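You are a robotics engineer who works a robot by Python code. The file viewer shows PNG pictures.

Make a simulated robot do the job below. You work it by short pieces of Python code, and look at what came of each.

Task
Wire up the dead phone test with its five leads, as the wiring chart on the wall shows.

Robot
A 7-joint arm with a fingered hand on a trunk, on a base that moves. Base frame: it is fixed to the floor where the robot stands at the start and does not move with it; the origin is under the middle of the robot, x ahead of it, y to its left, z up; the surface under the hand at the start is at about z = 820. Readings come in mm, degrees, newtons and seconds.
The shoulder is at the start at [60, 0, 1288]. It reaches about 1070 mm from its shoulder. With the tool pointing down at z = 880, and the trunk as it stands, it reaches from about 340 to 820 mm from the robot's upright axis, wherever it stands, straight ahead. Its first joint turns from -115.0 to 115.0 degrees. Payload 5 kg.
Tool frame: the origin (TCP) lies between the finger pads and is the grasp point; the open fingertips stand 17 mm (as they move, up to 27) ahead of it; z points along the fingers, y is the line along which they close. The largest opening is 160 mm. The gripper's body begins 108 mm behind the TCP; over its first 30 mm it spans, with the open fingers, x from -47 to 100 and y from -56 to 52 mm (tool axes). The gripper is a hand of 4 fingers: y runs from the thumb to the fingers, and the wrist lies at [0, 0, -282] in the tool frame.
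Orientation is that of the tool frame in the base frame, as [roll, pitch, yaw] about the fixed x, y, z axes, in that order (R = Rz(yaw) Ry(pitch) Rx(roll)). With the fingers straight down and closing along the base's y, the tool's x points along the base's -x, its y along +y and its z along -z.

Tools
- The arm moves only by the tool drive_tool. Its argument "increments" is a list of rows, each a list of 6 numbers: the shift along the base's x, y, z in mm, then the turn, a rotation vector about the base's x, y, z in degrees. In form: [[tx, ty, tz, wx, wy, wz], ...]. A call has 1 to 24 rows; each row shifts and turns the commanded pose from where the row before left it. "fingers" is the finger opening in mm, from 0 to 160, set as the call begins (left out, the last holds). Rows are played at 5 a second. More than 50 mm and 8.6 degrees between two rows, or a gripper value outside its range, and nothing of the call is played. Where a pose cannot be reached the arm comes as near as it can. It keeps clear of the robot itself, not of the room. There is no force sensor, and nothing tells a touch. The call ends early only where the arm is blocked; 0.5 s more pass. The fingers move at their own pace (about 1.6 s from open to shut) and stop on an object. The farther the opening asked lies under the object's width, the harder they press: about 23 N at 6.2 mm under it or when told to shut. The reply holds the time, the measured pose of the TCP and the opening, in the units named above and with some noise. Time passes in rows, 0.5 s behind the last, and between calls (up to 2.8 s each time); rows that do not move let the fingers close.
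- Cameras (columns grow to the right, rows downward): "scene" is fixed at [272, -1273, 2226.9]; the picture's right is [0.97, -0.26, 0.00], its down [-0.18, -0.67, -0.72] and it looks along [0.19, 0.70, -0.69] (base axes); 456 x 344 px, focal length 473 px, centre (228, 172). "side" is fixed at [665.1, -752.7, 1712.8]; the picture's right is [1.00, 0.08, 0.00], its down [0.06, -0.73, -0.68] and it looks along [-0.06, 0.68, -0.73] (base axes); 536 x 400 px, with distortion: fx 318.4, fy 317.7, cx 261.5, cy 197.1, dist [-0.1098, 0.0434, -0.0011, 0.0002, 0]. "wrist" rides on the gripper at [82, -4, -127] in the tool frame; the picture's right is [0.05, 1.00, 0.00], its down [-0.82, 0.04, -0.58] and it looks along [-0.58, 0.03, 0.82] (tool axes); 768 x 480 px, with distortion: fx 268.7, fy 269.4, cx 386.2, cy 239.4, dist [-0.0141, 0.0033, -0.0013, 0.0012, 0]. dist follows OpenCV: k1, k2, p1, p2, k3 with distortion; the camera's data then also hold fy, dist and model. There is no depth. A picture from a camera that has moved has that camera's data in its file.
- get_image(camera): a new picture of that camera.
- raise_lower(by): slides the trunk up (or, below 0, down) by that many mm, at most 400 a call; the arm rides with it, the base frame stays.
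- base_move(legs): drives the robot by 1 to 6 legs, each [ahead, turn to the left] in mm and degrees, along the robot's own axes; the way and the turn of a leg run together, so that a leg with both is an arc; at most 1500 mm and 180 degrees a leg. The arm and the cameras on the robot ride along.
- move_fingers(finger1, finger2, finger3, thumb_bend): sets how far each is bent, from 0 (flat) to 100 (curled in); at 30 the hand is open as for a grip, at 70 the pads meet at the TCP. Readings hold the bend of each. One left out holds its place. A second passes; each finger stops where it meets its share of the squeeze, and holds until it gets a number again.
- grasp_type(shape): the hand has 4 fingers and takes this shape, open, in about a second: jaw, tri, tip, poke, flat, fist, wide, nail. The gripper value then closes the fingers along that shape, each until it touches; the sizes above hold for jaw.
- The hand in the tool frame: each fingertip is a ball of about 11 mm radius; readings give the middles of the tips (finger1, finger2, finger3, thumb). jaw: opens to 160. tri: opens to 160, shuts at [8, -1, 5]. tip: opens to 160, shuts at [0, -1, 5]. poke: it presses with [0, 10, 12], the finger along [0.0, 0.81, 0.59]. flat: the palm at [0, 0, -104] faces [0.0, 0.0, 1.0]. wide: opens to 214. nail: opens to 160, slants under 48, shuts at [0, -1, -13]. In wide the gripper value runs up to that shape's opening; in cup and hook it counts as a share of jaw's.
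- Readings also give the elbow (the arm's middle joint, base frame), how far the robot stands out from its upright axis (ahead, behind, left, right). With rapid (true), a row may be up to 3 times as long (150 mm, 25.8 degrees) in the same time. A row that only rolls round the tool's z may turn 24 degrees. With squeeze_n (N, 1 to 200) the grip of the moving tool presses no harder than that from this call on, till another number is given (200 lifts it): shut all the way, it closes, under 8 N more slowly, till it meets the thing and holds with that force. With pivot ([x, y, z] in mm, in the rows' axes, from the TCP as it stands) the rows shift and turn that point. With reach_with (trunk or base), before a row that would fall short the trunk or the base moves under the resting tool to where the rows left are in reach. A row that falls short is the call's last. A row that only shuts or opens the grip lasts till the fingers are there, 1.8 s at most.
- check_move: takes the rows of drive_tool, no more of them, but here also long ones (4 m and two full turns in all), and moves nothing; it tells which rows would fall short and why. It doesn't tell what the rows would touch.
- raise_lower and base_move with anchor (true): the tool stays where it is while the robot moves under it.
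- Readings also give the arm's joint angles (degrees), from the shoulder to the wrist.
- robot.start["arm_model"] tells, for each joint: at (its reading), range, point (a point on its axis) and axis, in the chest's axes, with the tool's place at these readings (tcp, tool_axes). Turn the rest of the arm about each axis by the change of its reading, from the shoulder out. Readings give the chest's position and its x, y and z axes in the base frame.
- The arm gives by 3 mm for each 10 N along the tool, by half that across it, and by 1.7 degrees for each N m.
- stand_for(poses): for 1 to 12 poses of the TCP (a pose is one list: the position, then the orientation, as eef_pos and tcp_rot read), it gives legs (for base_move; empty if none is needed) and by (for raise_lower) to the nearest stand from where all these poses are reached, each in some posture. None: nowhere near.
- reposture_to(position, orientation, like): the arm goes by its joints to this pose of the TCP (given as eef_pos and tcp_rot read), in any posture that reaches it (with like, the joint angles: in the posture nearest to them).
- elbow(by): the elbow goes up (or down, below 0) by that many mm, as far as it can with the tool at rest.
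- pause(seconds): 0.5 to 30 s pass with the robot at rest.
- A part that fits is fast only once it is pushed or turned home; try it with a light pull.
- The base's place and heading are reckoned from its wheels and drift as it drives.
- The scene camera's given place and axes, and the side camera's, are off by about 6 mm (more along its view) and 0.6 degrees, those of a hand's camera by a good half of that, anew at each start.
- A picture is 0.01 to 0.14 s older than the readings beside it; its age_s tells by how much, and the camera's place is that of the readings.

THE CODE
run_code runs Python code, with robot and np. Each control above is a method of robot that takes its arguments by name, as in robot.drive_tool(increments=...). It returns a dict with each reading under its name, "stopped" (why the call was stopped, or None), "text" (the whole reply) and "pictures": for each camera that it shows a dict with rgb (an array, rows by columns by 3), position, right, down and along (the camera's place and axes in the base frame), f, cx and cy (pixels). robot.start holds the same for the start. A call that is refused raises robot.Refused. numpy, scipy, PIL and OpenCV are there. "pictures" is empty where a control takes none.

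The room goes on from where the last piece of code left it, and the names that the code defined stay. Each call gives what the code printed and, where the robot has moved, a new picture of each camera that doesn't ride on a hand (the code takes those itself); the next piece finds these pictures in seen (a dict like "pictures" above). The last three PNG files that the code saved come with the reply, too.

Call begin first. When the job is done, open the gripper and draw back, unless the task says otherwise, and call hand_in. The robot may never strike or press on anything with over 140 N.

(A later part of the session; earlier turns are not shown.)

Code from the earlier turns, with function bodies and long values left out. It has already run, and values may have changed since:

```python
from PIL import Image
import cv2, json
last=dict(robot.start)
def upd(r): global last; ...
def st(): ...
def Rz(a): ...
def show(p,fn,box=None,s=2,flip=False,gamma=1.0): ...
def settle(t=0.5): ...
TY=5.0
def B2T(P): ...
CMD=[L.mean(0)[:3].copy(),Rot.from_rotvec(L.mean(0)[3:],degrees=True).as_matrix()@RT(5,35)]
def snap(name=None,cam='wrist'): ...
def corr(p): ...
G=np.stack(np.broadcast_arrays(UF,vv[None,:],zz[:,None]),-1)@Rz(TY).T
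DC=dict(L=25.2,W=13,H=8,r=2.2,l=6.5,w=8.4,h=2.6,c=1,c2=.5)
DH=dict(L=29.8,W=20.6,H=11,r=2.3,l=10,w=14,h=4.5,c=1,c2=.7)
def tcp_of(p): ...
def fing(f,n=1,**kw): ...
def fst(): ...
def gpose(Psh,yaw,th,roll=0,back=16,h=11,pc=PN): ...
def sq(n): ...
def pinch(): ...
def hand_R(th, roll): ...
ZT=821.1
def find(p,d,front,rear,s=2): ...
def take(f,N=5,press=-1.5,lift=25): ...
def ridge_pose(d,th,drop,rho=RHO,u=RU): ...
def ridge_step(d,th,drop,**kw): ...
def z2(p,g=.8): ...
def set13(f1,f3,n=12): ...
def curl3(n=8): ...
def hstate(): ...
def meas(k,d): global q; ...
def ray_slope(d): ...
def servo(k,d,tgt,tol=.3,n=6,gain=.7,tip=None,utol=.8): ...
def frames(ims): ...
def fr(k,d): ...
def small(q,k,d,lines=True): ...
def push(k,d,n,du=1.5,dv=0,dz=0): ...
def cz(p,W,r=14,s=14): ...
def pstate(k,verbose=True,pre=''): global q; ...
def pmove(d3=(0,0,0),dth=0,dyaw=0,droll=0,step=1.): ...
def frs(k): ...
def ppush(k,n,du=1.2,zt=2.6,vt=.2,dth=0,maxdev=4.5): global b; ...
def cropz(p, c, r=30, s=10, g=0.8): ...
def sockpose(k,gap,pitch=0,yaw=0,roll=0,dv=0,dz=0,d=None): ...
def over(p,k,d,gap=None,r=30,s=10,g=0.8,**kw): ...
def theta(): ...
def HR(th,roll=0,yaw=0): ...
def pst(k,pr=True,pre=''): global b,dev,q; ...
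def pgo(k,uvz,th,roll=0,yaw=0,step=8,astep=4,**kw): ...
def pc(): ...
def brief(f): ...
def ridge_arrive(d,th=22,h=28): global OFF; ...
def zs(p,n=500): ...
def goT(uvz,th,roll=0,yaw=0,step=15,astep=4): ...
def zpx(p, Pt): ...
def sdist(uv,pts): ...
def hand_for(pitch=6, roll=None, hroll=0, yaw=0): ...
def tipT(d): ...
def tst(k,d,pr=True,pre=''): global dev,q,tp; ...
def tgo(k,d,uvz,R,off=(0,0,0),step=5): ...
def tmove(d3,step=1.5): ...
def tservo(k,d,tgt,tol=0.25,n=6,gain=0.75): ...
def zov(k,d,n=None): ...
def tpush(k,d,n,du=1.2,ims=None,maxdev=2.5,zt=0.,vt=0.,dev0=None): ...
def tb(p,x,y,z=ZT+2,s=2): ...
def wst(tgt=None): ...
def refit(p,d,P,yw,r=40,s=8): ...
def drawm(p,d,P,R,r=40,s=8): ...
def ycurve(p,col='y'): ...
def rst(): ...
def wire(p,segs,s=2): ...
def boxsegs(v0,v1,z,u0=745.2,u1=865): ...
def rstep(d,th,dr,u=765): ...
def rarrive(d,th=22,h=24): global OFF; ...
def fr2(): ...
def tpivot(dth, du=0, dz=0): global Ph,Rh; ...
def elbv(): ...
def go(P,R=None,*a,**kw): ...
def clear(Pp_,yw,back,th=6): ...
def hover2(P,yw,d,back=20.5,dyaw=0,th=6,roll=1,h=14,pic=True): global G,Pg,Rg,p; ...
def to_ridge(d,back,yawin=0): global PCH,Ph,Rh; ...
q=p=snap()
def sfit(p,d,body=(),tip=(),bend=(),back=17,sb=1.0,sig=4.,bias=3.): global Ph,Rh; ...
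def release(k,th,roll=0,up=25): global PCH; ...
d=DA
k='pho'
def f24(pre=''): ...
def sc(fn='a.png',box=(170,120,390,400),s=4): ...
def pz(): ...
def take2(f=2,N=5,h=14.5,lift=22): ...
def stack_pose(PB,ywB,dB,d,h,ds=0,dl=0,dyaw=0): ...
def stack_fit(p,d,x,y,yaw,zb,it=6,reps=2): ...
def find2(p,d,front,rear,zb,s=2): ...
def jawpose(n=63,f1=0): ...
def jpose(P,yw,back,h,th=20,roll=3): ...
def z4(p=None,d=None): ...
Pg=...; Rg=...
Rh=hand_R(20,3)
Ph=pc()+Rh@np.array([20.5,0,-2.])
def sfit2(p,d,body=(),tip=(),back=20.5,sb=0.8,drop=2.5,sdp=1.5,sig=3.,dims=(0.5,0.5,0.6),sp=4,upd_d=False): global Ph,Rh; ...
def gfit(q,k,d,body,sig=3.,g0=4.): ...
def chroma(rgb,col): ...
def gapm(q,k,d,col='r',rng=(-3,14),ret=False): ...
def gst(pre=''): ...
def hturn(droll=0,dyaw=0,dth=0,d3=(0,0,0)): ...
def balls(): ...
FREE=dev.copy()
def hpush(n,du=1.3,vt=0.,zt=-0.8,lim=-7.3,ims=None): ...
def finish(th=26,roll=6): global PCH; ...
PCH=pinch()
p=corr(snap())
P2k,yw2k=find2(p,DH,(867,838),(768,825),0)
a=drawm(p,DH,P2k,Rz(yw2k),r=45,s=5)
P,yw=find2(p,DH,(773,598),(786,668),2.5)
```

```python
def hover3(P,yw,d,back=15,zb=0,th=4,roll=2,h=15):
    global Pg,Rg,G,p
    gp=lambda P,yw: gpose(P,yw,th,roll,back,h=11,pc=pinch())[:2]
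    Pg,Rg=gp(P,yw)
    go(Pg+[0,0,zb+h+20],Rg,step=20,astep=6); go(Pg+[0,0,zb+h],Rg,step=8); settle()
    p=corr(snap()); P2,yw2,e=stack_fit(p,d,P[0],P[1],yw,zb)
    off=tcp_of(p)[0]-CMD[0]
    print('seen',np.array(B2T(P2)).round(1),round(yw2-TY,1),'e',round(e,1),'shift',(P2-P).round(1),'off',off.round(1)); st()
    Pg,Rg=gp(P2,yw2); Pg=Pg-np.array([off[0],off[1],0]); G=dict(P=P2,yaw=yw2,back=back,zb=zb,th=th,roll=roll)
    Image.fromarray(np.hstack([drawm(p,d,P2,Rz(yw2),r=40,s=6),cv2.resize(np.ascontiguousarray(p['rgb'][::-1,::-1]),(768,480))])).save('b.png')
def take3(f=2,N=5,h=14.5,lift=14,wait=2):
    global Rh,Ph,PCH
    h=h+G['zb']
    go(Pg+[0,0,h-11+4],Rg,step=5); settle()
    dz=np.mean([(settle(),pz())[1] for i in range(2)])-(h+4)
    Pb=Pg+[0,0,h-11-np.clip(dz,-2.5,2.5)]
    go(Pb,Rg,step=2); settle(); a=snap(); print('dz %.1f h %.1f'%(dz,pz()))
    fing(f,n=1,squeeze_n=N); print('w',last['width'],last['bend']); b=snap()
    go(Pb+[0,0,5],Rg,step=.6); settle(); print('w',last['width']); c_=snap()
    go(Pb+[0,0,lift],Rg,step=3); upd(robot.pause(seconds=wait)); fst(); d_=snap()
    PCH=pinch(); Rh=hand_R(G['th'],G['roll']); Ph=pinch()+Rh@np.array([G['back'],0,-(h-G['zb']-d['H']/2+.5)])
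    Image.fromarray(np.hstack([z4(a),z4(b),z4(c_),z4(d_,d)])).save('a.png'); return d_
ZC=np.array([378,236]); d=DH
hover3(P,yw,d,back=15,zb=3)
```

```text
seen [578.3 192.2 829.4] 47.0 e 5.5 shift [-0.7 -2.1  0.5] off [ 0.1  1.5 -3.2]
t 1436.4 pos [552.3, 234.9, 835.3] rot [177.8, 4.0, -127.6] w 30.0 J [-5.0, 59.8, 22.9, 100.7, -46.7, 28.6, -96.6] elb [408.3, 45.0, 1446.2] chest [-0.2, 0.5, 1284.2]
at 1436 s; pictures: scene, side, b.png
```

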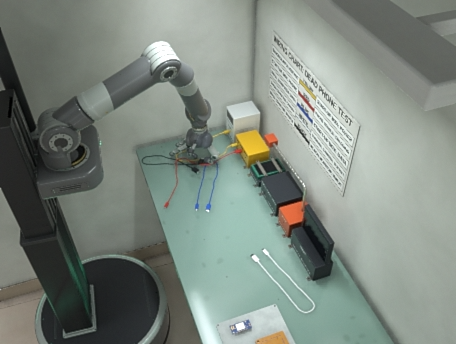

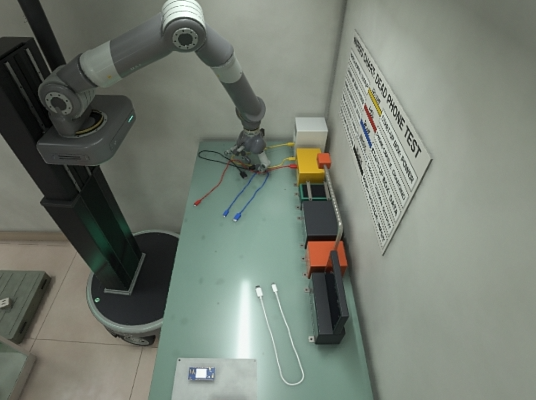

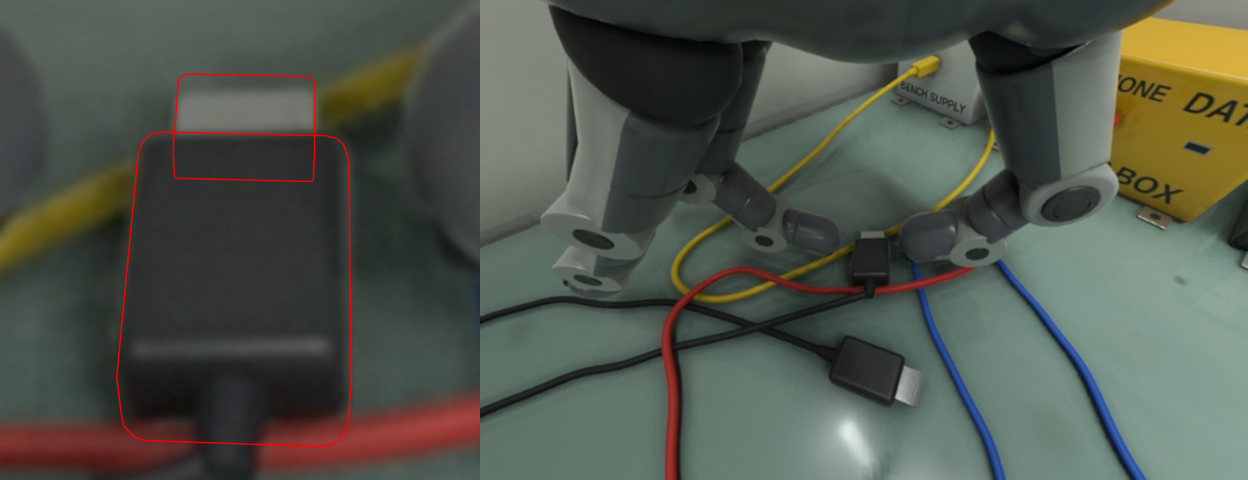

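```python
p=take3(f=4,N=5,h=16,lift=20)
```

```text
go err [ 3.32  1.11 -2.19] [0.12 0.15 0.57]
dz -2.8 h 19.4
w 12.3 [12.0, 72.0, 15.0, 56.0]
w 12.2
  z [550.8, 231.8, 848.1] w 12.2 [12.0, 72.0, 15.0, 56.0] [[30.2, 110.8, -4.4], [-0.3, 14.6, -11.1], [-29.2, 106.4, -0.4], [0.0, -21.1, -13.6]]
at 1448 s; pictures: scene, side, a.png
```

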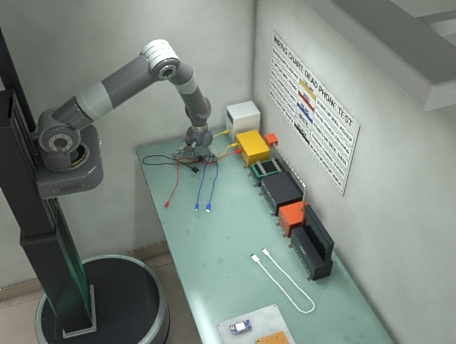

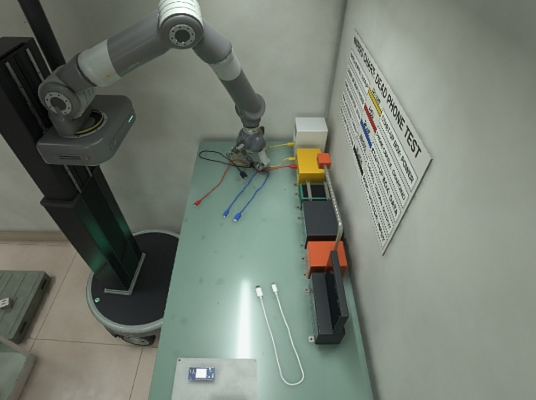

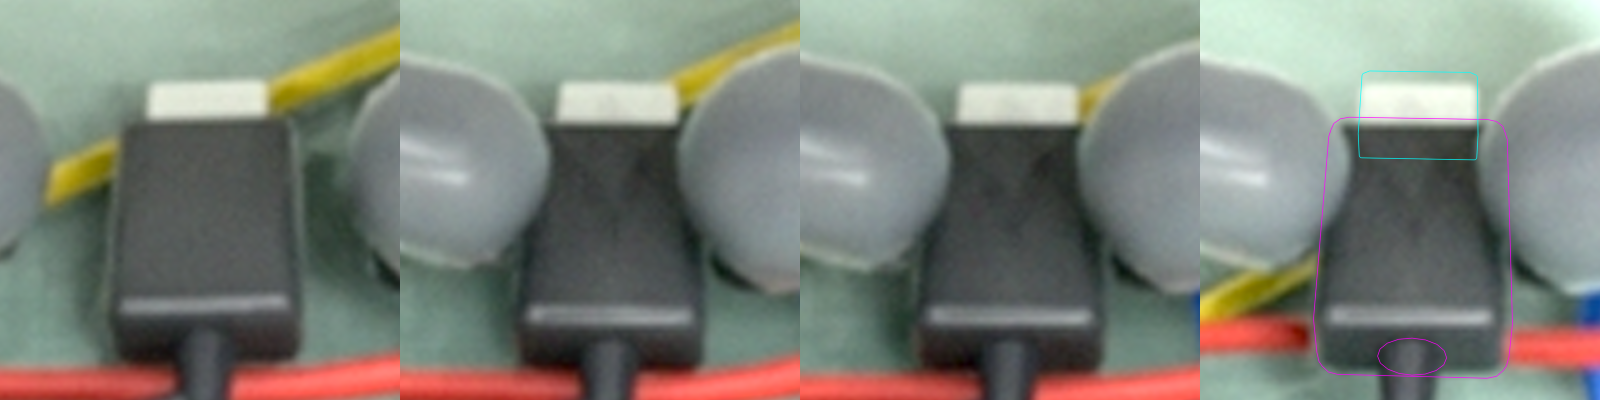

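```python
p=corr(snap()); show(p,'w.png',None,2,True); sc(box=(170,110,340,260),s=5)
```

```text
at 1448 s; pictures: w.png, a.png
```

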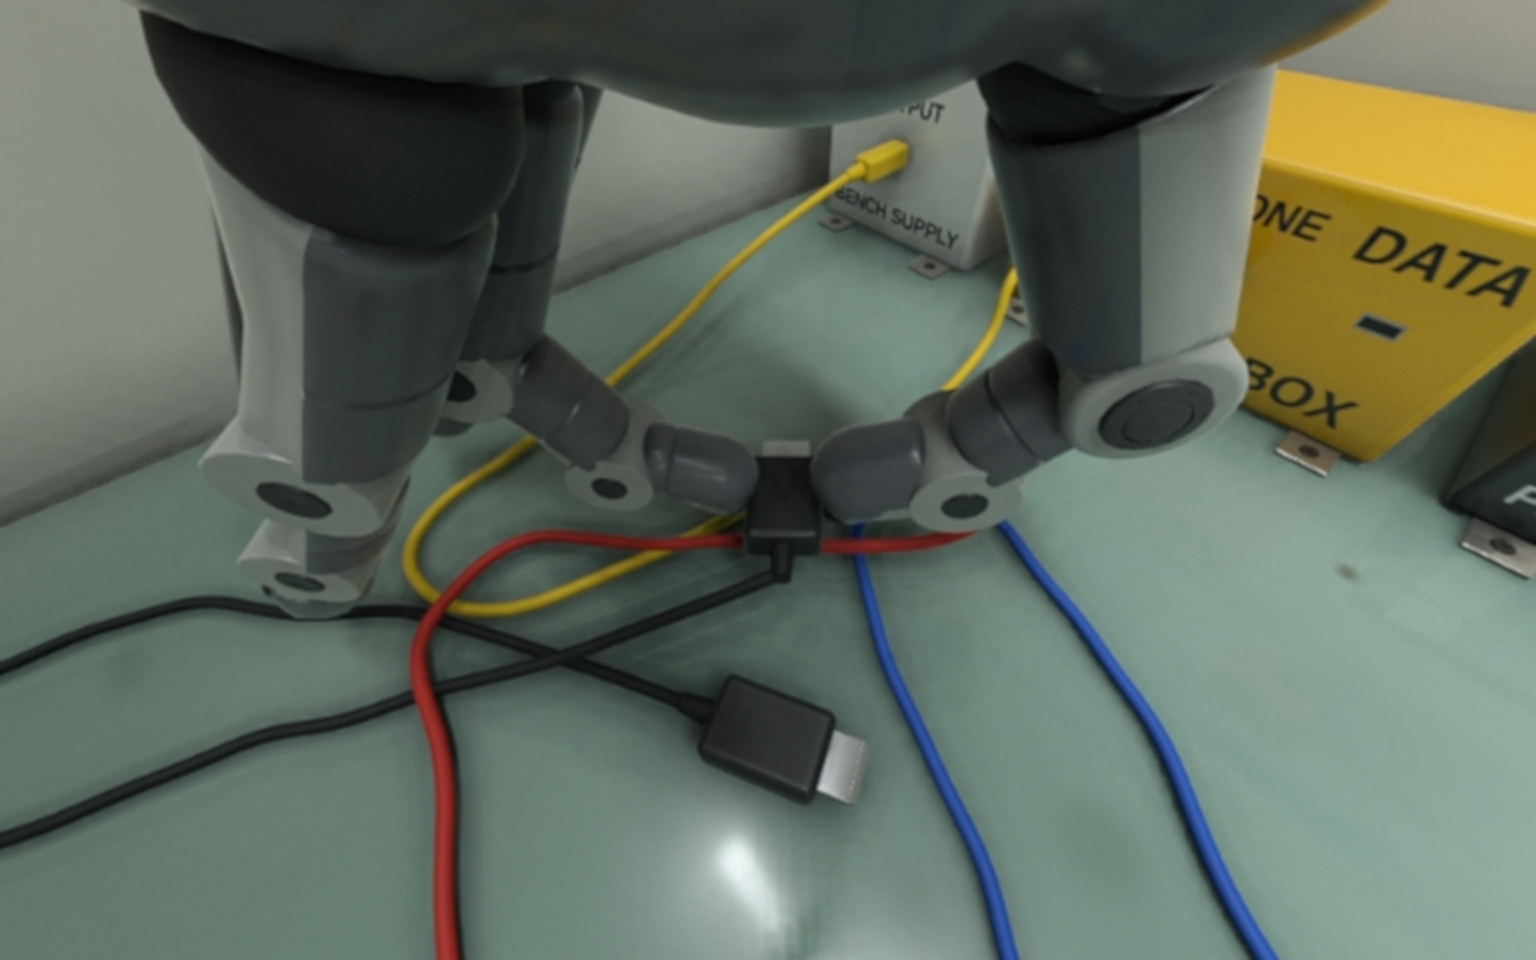

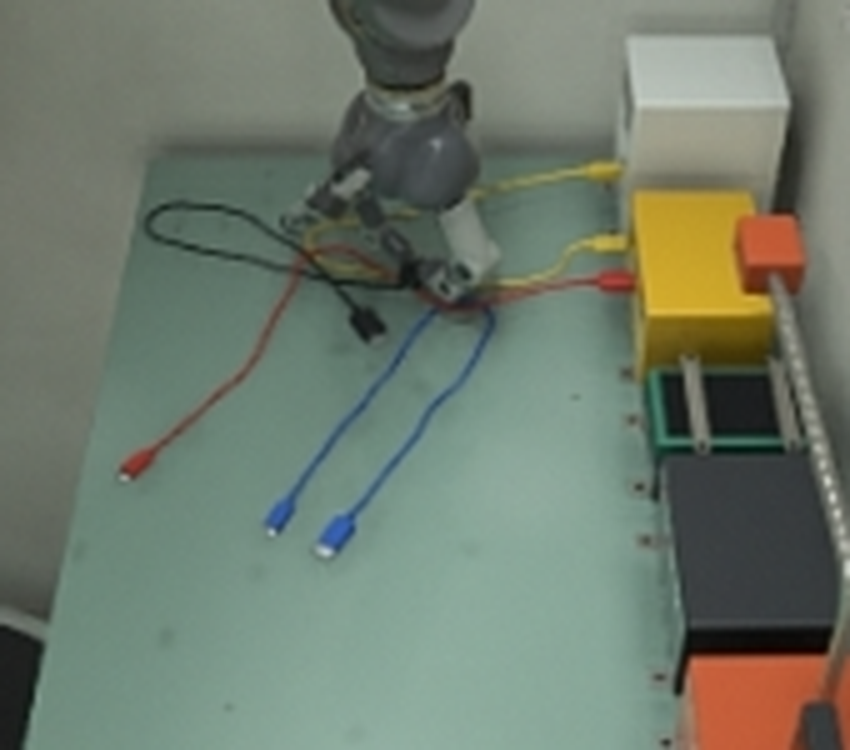

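```python
goT((560,175,905),4,2,35,step=10)
goT((530,120,910),4,2,-15,step=12,astep=6)
goT((480,50,900),4,2,-55,step=12,astep=6); settle(); fst(); sc('b.png',box=(170,110,340,260),s=4)
goT((440,-50,885),4,2,-80,step=15,astep=6)
goT((425,-130,870),4,2,-92,step=15,astep=6); settle(); fst(); st()
p=corr(snap()); show(p,'w.png',None,1.2,True); sc(box=(170,110,340,260),s=5)
```

```text
z [478.1, 93.2, 884.7] w 12.6 [12.0, 72.0, 15.0, 56.0] [[30.2, 110.8, -4.4], [-0.3, 14.6, -11.1], [-29.2, 106.4, -0.4], [0.0, -21.1, -13.6]]
  z [439.0, -91.2, 855.0] w 11.3 [22.0, 73.0, 16.0, 56.0] [[30.1, 100.2, 1.7], [-0.4, 15.0, -12.1], [-30.2, 105.7, -0.4], [0.0, -20.9, -13.3]]
t 1458.5 pos [439.0, -91.2, 855.0] rot [177.9, 4.2, 93.1] w 11.3 J [6.0, 45.8, -5.1, 129.9, -0.9, 1.6, -12.7] elb [362.5, -37.9, 1522.7] chest [-0.1, 0.0, 1283.0]
at 1458 s; pictures: scene, side, b.png, w.png, a.png
```

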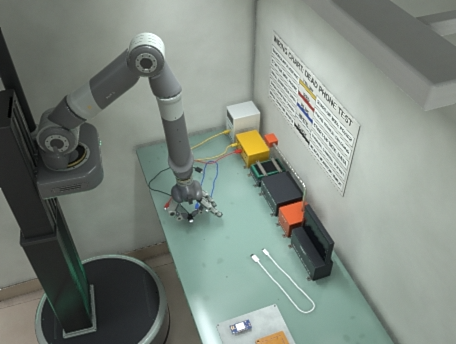

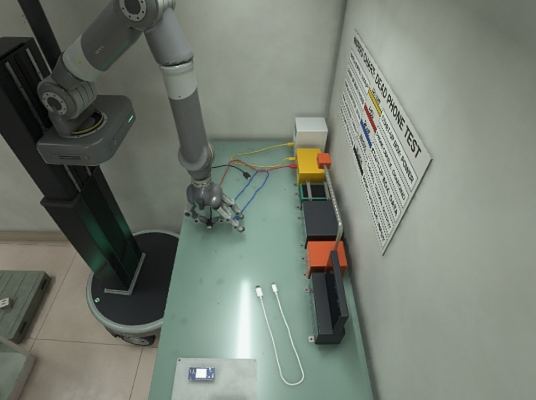

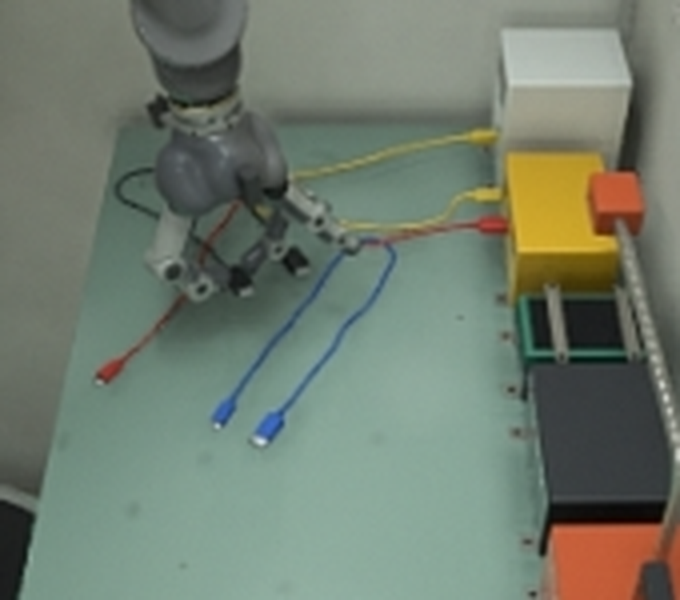

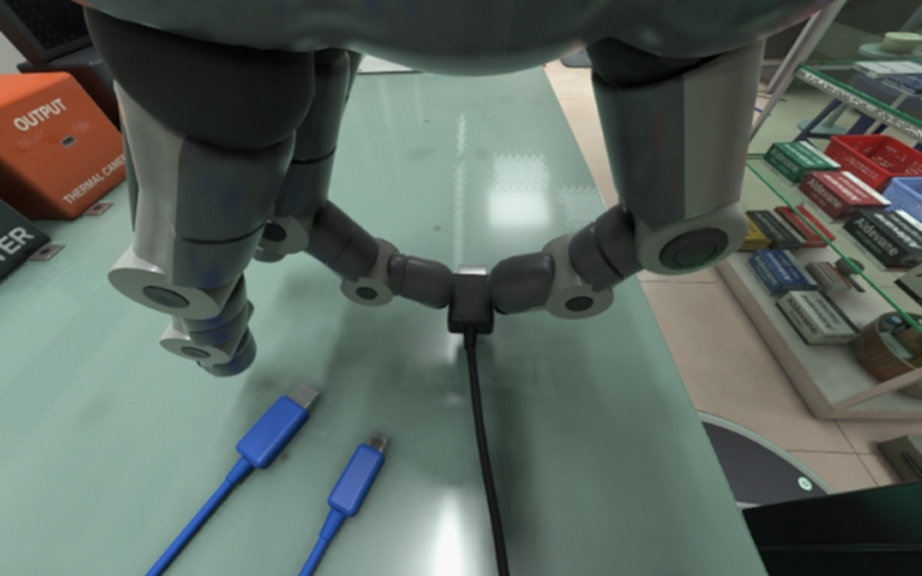

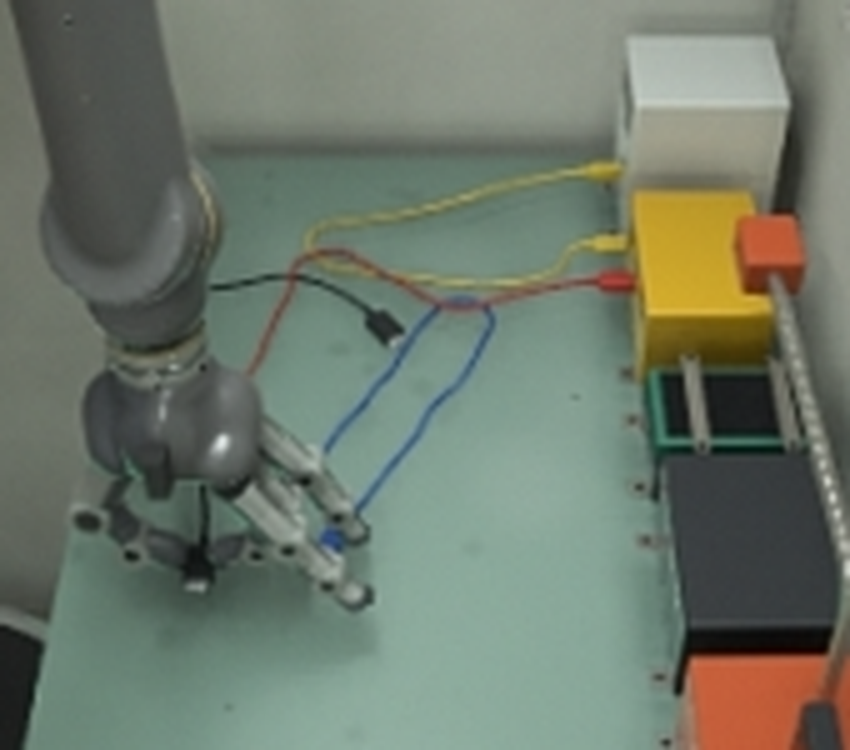

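```python
def putdown(u,v,yaw,h,th=4,roll=4,op=30):
    goT((u,v,ZT+h+20),th,roll,yaw,step=12); goT((u,v,ZT+h+3),th,roll,yaw,step=5); settle()
    e=pz()-(h+3); goT((u,v,ZT+h+.5-np.clip(e,-3,3)),th,roll,yaw,step=2); settle(); print('h',round(pz(),1))
    fing(op,n=4); settle(); go(CMD[0]+[0,0,30],CMD[1],step=8); sq(200); fing(op,n=1)
goT((428,-200,865),4,3,-92,step=15); putdown(428,-190,-92,18.5)
PCH=pinch(); goT((470,20,960),0,0,-70,step=25,astep=6); goT((480,120,950),0,0,-55,step=25,astep=6); settle()
p=corr(snap()); show(p,'w.png',None,2,True); sc(box=(170,110,340,280),s=4)
```

```text
go err [ 1.97  0.4  -3.5 ] [ 0.1  -0.09  0.32]
h 19.1
go err [ 2.9   3.46 -0.65] [-0.15 -0.13  0.2 ]
at 1472 s; pictures: scene, side, w.png, a.png
```

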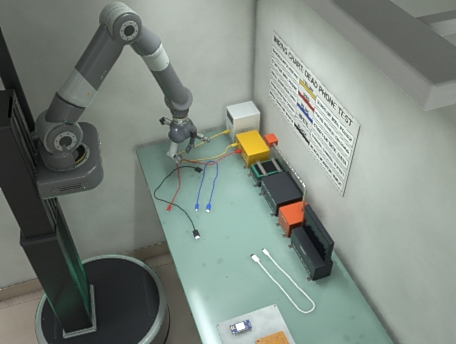

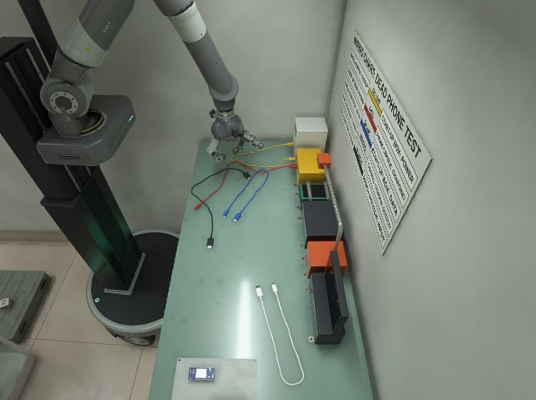

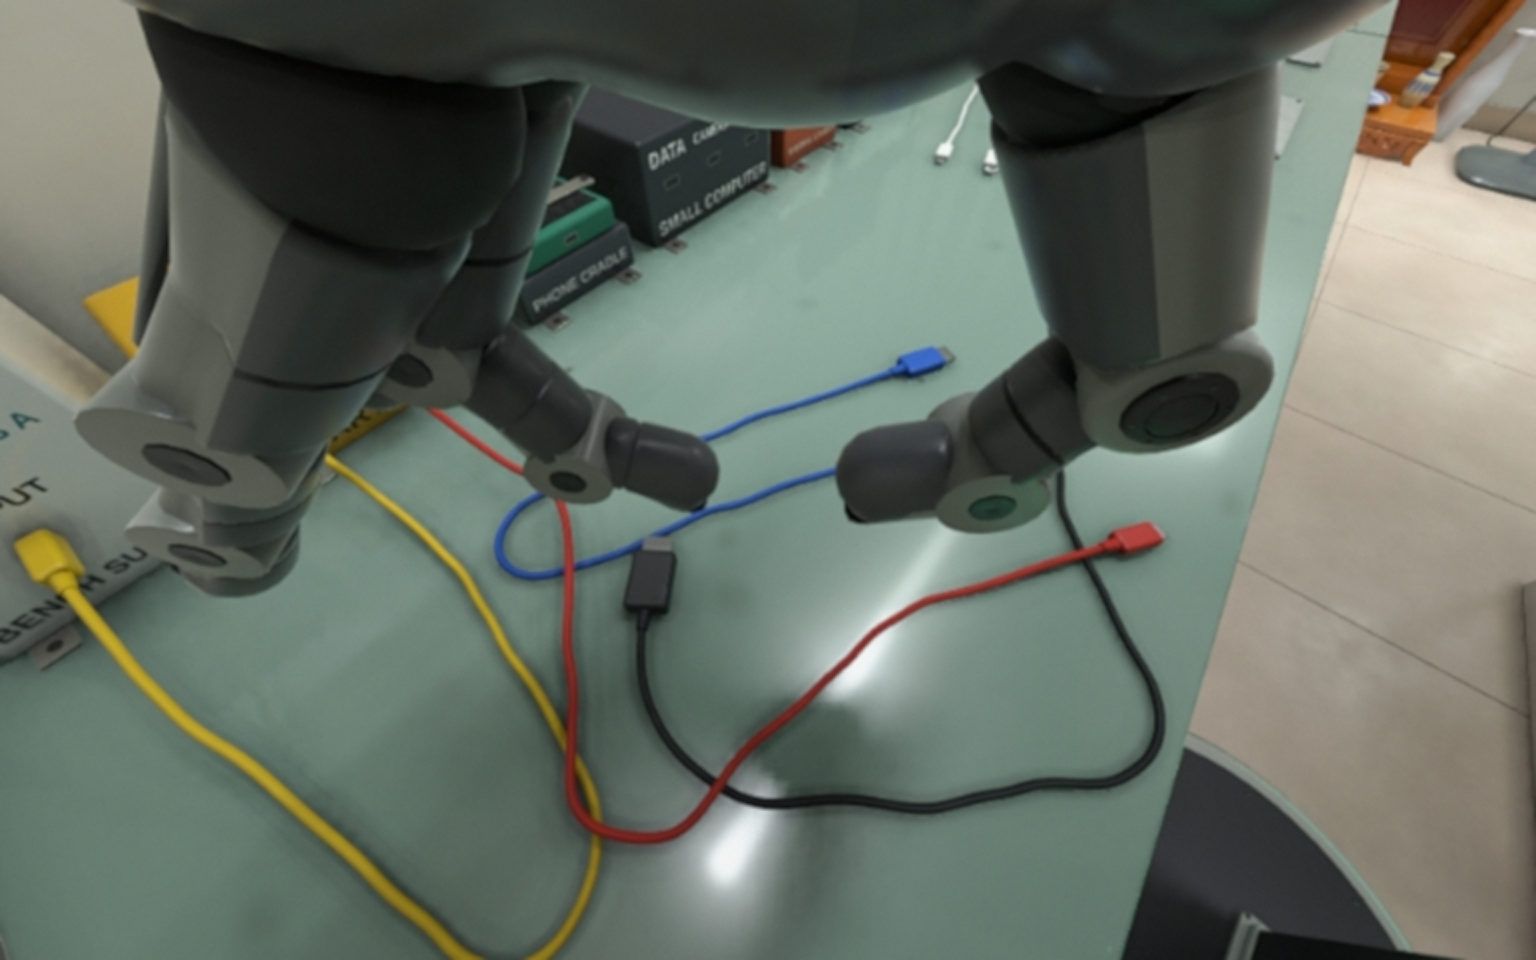

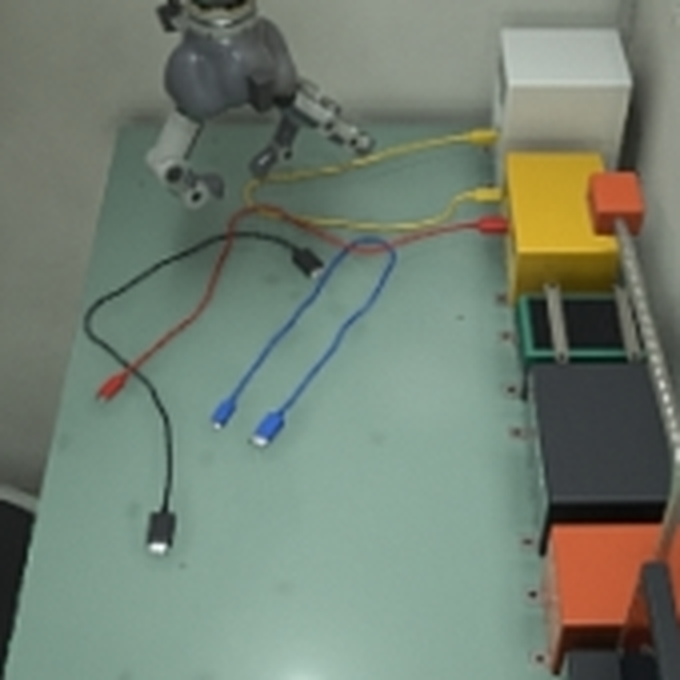

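```python
P,yw=find2(p,DH,(655,549),(648,606),0); clear(P,yw,15)
for xy in [(565,600),(560,510),(480,440),(450,550),(380,490)]: print(xy,tb(p,*xy,z=835),end='; ')
hover3(P,yw,d,back=15,zb=0,roll=3)
```

```text
click [540.1 171.1 832.1] -46.6 len 29.1
plug [539.91 171.28 826.4 ] yaw -50.1 e 4.2
f3 [665. 184. 840.]; f3dip [647. 174. 857.]; f3pip [625. 161. 879.]; f1 [631. 233. 834.]; ip [504. 108. 835.]; mcp [485. 100. 875.]; 
(565, 600) [565. 168. 835.]; (560, 510) [605. 138. 835.]; (480, 440) [676. 136. 835.]; (450, 550) [629. 186. 835.]; (380, 490) [689. 188. 835.]; go err [ 3.03  2.3  -1.82] [-0.14  0.16  0.34]
seen [553.7 122.  826.4] -55.9 e 3.7 shift [ 1.1 -1.5  0. ] off [ 3.1 -0.2 -0.9]
t 1474.9 pos [534.9, 185.4, 832.4] rot [177.1, 4.0, 130.0] w 30.1 J [-23.8, 54.2, -1.1, 108.8, -13.4, 15.3, -11.5] elb [368.7, 134.4, 1477.1] chest [-0.1, 0.1, 1283.4]
at 1475 s; pictures: scene, side, b.png
```

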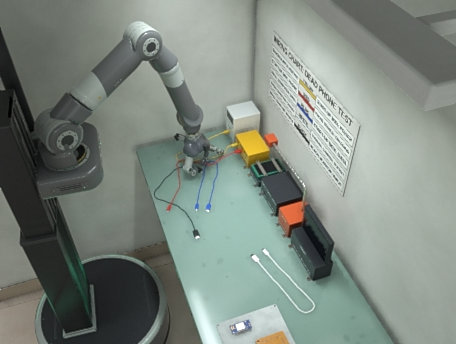

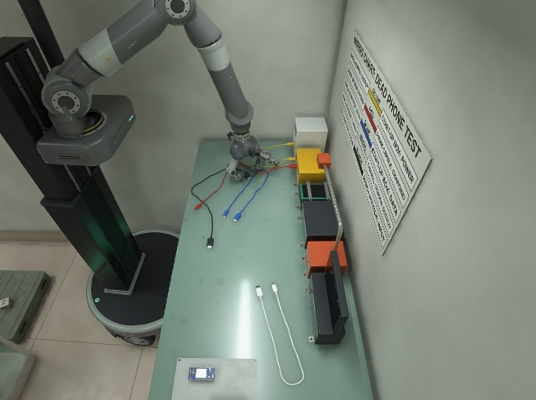

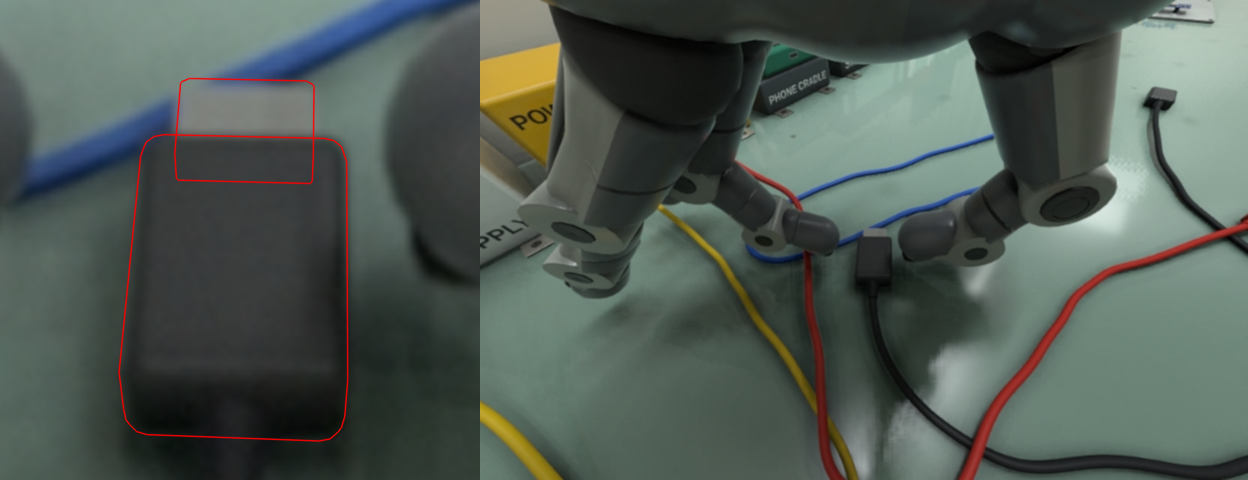

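```python
p=take3(f=4,N=5,h=16,lift=25)
```

```text
dz -0.1 h 15.3
w 14.5 [11.0, 72.0, 11.0, 56.0]
w 13.9
  z [532.1, 182.3, 848.2] w 13.9 [21.0, 72.0, 17.0, 56.0] [[30.4, 102.0, 2.7], [-0.1, 15.5, -12.2], [-30.2, 106.0, -0.3], [0.4, -21.1, -13.9]]
at 1486 s; pictures: scene, side, a.png
```

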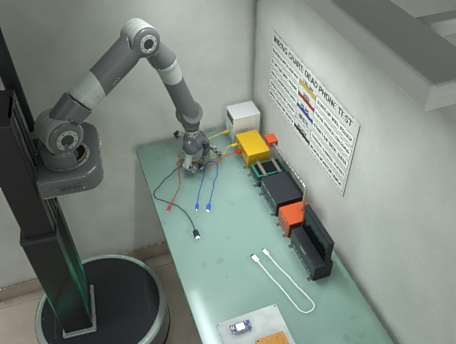

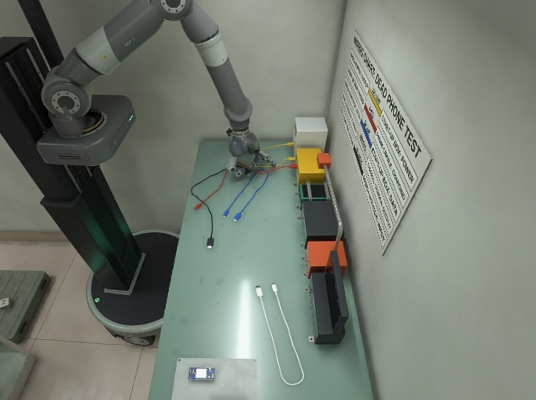

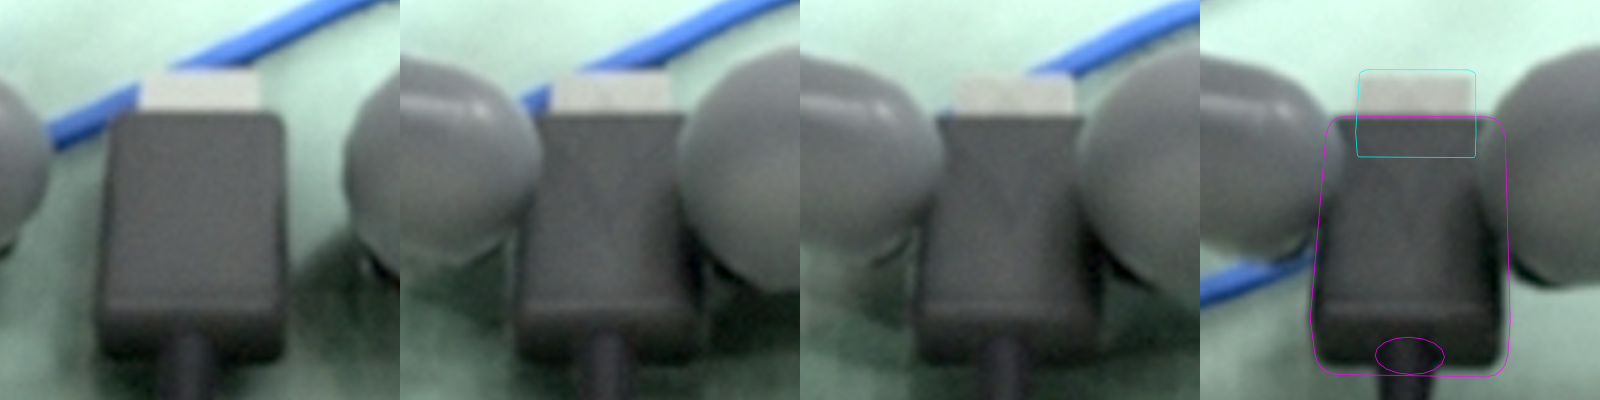

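```python
goT((520,90,868),4,3,-75,step=12,astep=6); f24()
goT((465,0,868),4,3,-100,step=15,astep=6); f24()
goT((455,-120,868),4,3,-92,step=15,astep=6); f24()
goT((490,-215,866),4,3,-80,step=15,astep=6); settle(); f24()
p=corr(snap()); show(p,'w.png',None,1.2,True); sc(box=(170,110,340,280),s=4)
```

```text
1487.4 [21.0, 72.0, 17.0, 57.0] [ -0.1  15.5 -12.2] [  0.4 -21.1 -13.9] gap 12.6
 1489.5 [21.0, 72.0, 17.0, 57.0] [ -0.1  15.5 -12.2] [  0.4 -21.1 -13.9] gap 12.6
 1491.9 [21.0, 72.0, 17.0, 57.0] [ -0.1  15.5 -12.2] [  0.4 -21.1 -13.9] gap 12.6
 1494.4 [21.0, 72.0, 17.0, 57.0] [ -0.1  15.5 -12.2] [  0.4 -21.1 -13.9] gap 12.6
at 1494 s; pictures: scene, side, w.png, a.png
```

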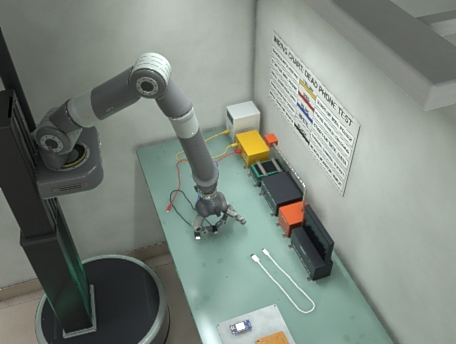

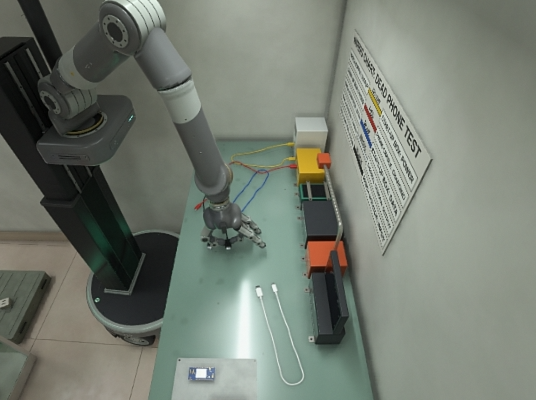

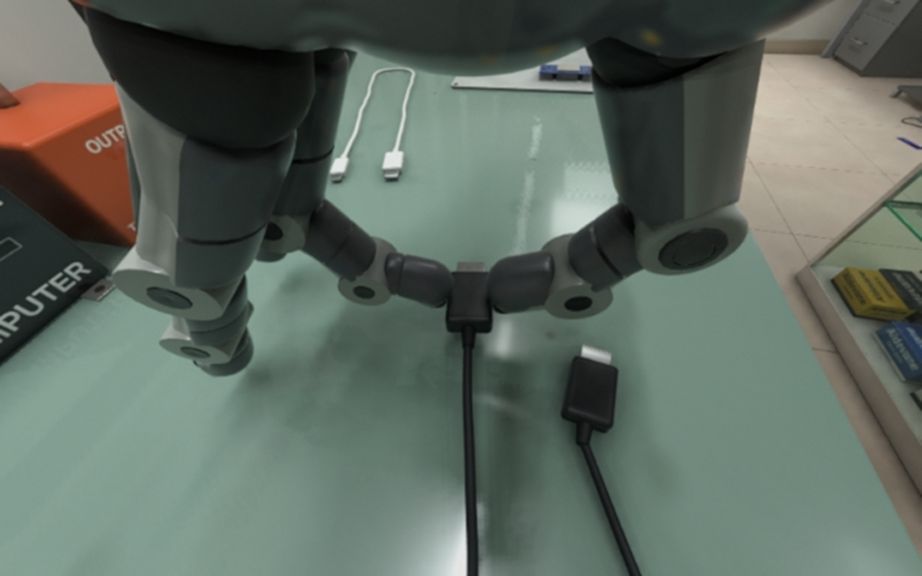

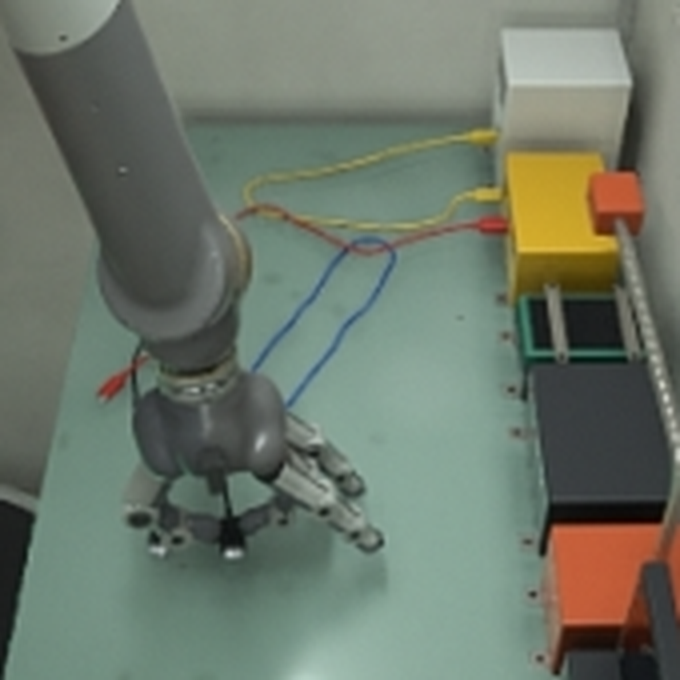

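```python
goT((478,-300,866),4,3,-88,step=15); putdown(478,-292,-88,17.5)
PCH=pinch(); goT((430,-100,940),0,0,-100,step=25,astep=6); goT((390,20,900),2,1,-115,step=25,astep=6); fing(21,n=2); settle(); st()
p=corr(snap()); show(p,'w.png',None,2,True); sc(box=(170,110,340,300),s=4)
```

```text
h 17.4
t 1509.0 pos [389.4, 54.9, 886.4] rot [179.0, 2.1, 70.5] w 21.3 J [-15.9, 39.3, -4.5, 137.8, 9.6, 3.8, 20.3] elb [326.7, 72.8, 1556.6] chest [-0.1, 0.0, 1283.4]
at 1509 s; pictures: scene, side, w.png, a.png
```

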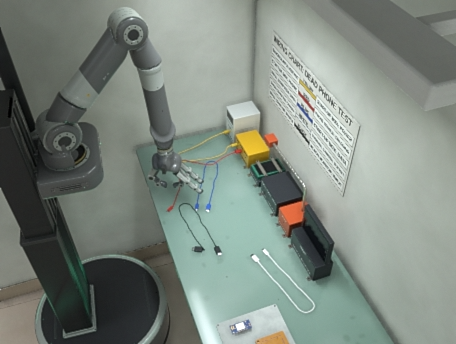

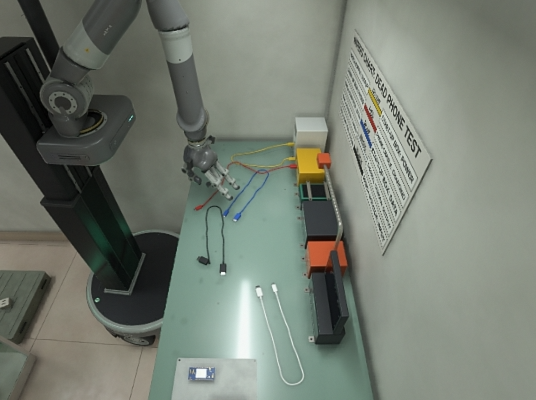

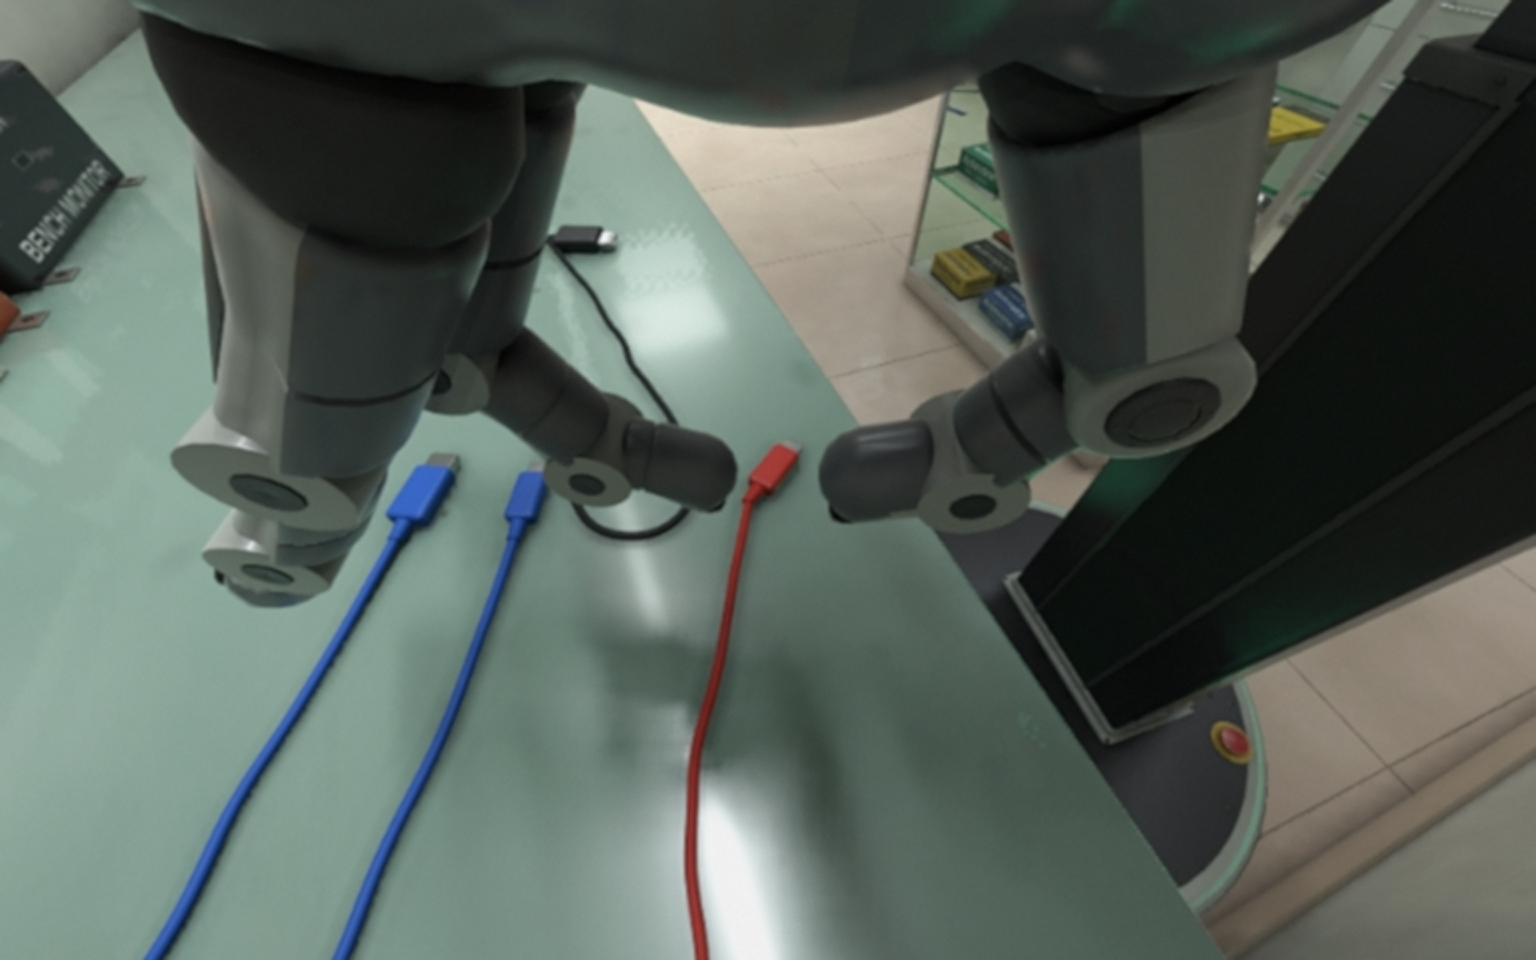

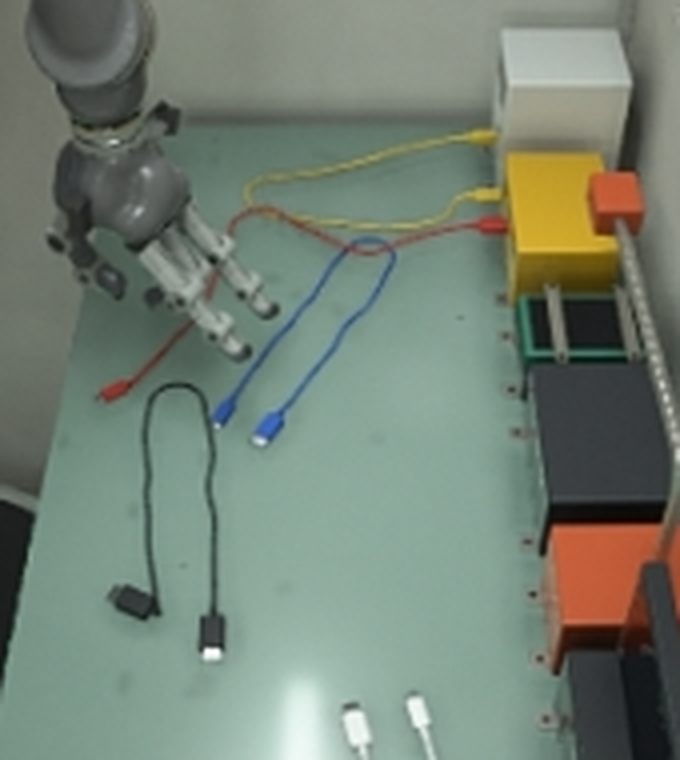

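```python
d=DC;k='cra'
P,yw=find2(p,d,(789,449),(762,487),0); clear(P,yw,14)
hover3(P,yw,d,back=14,zb=0,roll=2.5)
```

```text
click [361.8 -10.8 829.1] -136.6 len 24.0
plug [361.91 -12.22 824.9 ] yaw -136.7 e 5.4
f3 [ 426. -153.  840.]; f3dip [ 414. -135.  857.]; f3pip [ 401. -114.  879.]; f1 [ 473. -116.  834.]; ip [341.   3. 835.]; mcp [331.  22. 875.]; 
go err [ 4.55  1.42 -1.22] [-0.28 -0.13  0.4 ]
go err [ 4.05  1.42 -1.92] [-0.28 -0.13  0.4 ]
seen [359.5 -43.3 824.9] -144.6 e 4.1 shift [-0.   0.4  0. ] off [ 2.6  1.9 -0.7]
t 1512.1 pos [375.9, -2.4, 832.6] rot [177.2, 4.1, 43.5] w 21.3 J [-8.2, 48.8, -4.2, 136.4, 21.7, -4.5, 32.4] elb [375.1, 42.0, 1508.3] chest [-0.2, 0.1, 1283.4]
at 1512 s; pictures: scene, side, b.png
```

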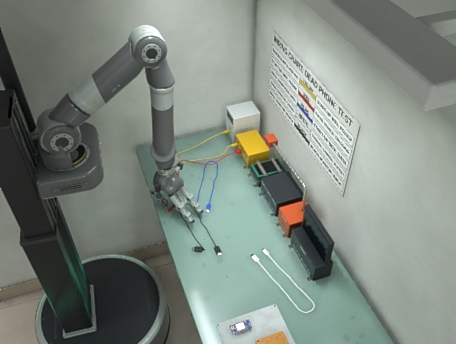

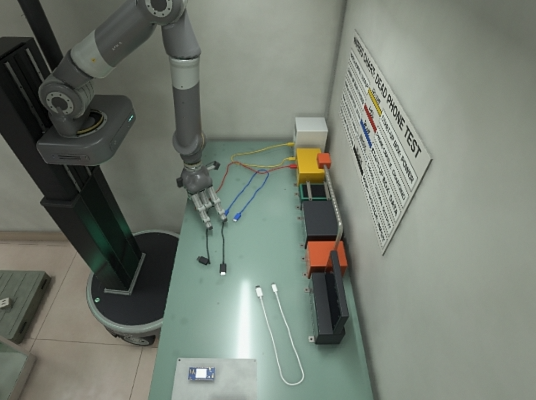

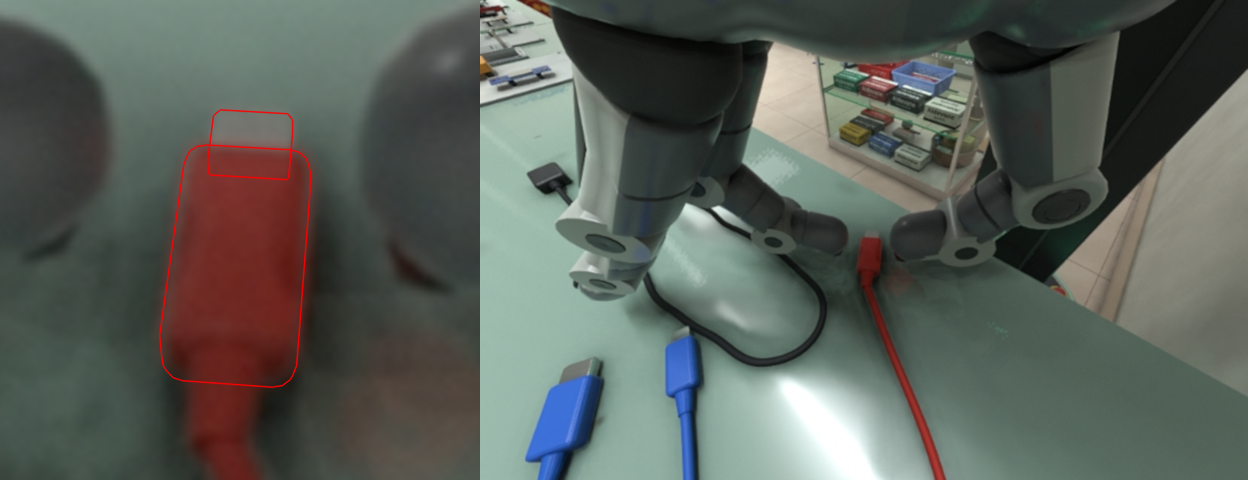

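```python
p=take3(f=0,N=5,h=14,lift=20)
```

```text
go err [ 3.25  2.5  -1.22] [-0.08 -0.2   0.49]
dz -1.0 h 13.4
w 5.4 [10.0, 74.0, 11.0, 59.0]
go err [3.25 2.4  0.46] [-0.31 -0.39  0.41]
w 5.0
go err [ 3.05  2.2  -1.74] [-0.07 -0.06  0.28]
  z [372.8, -3.8, 841.3] w 5.0 [22.0, 74.0, 16.0, 59.0] [[30.5, 101.4, 1.1], [0.1, 11.5, -11.9], [-29.8, 105.1, -0.3], [0.4, -17.1, -14.7]]
at 1524 s; pictures: scene, side, a.png
```

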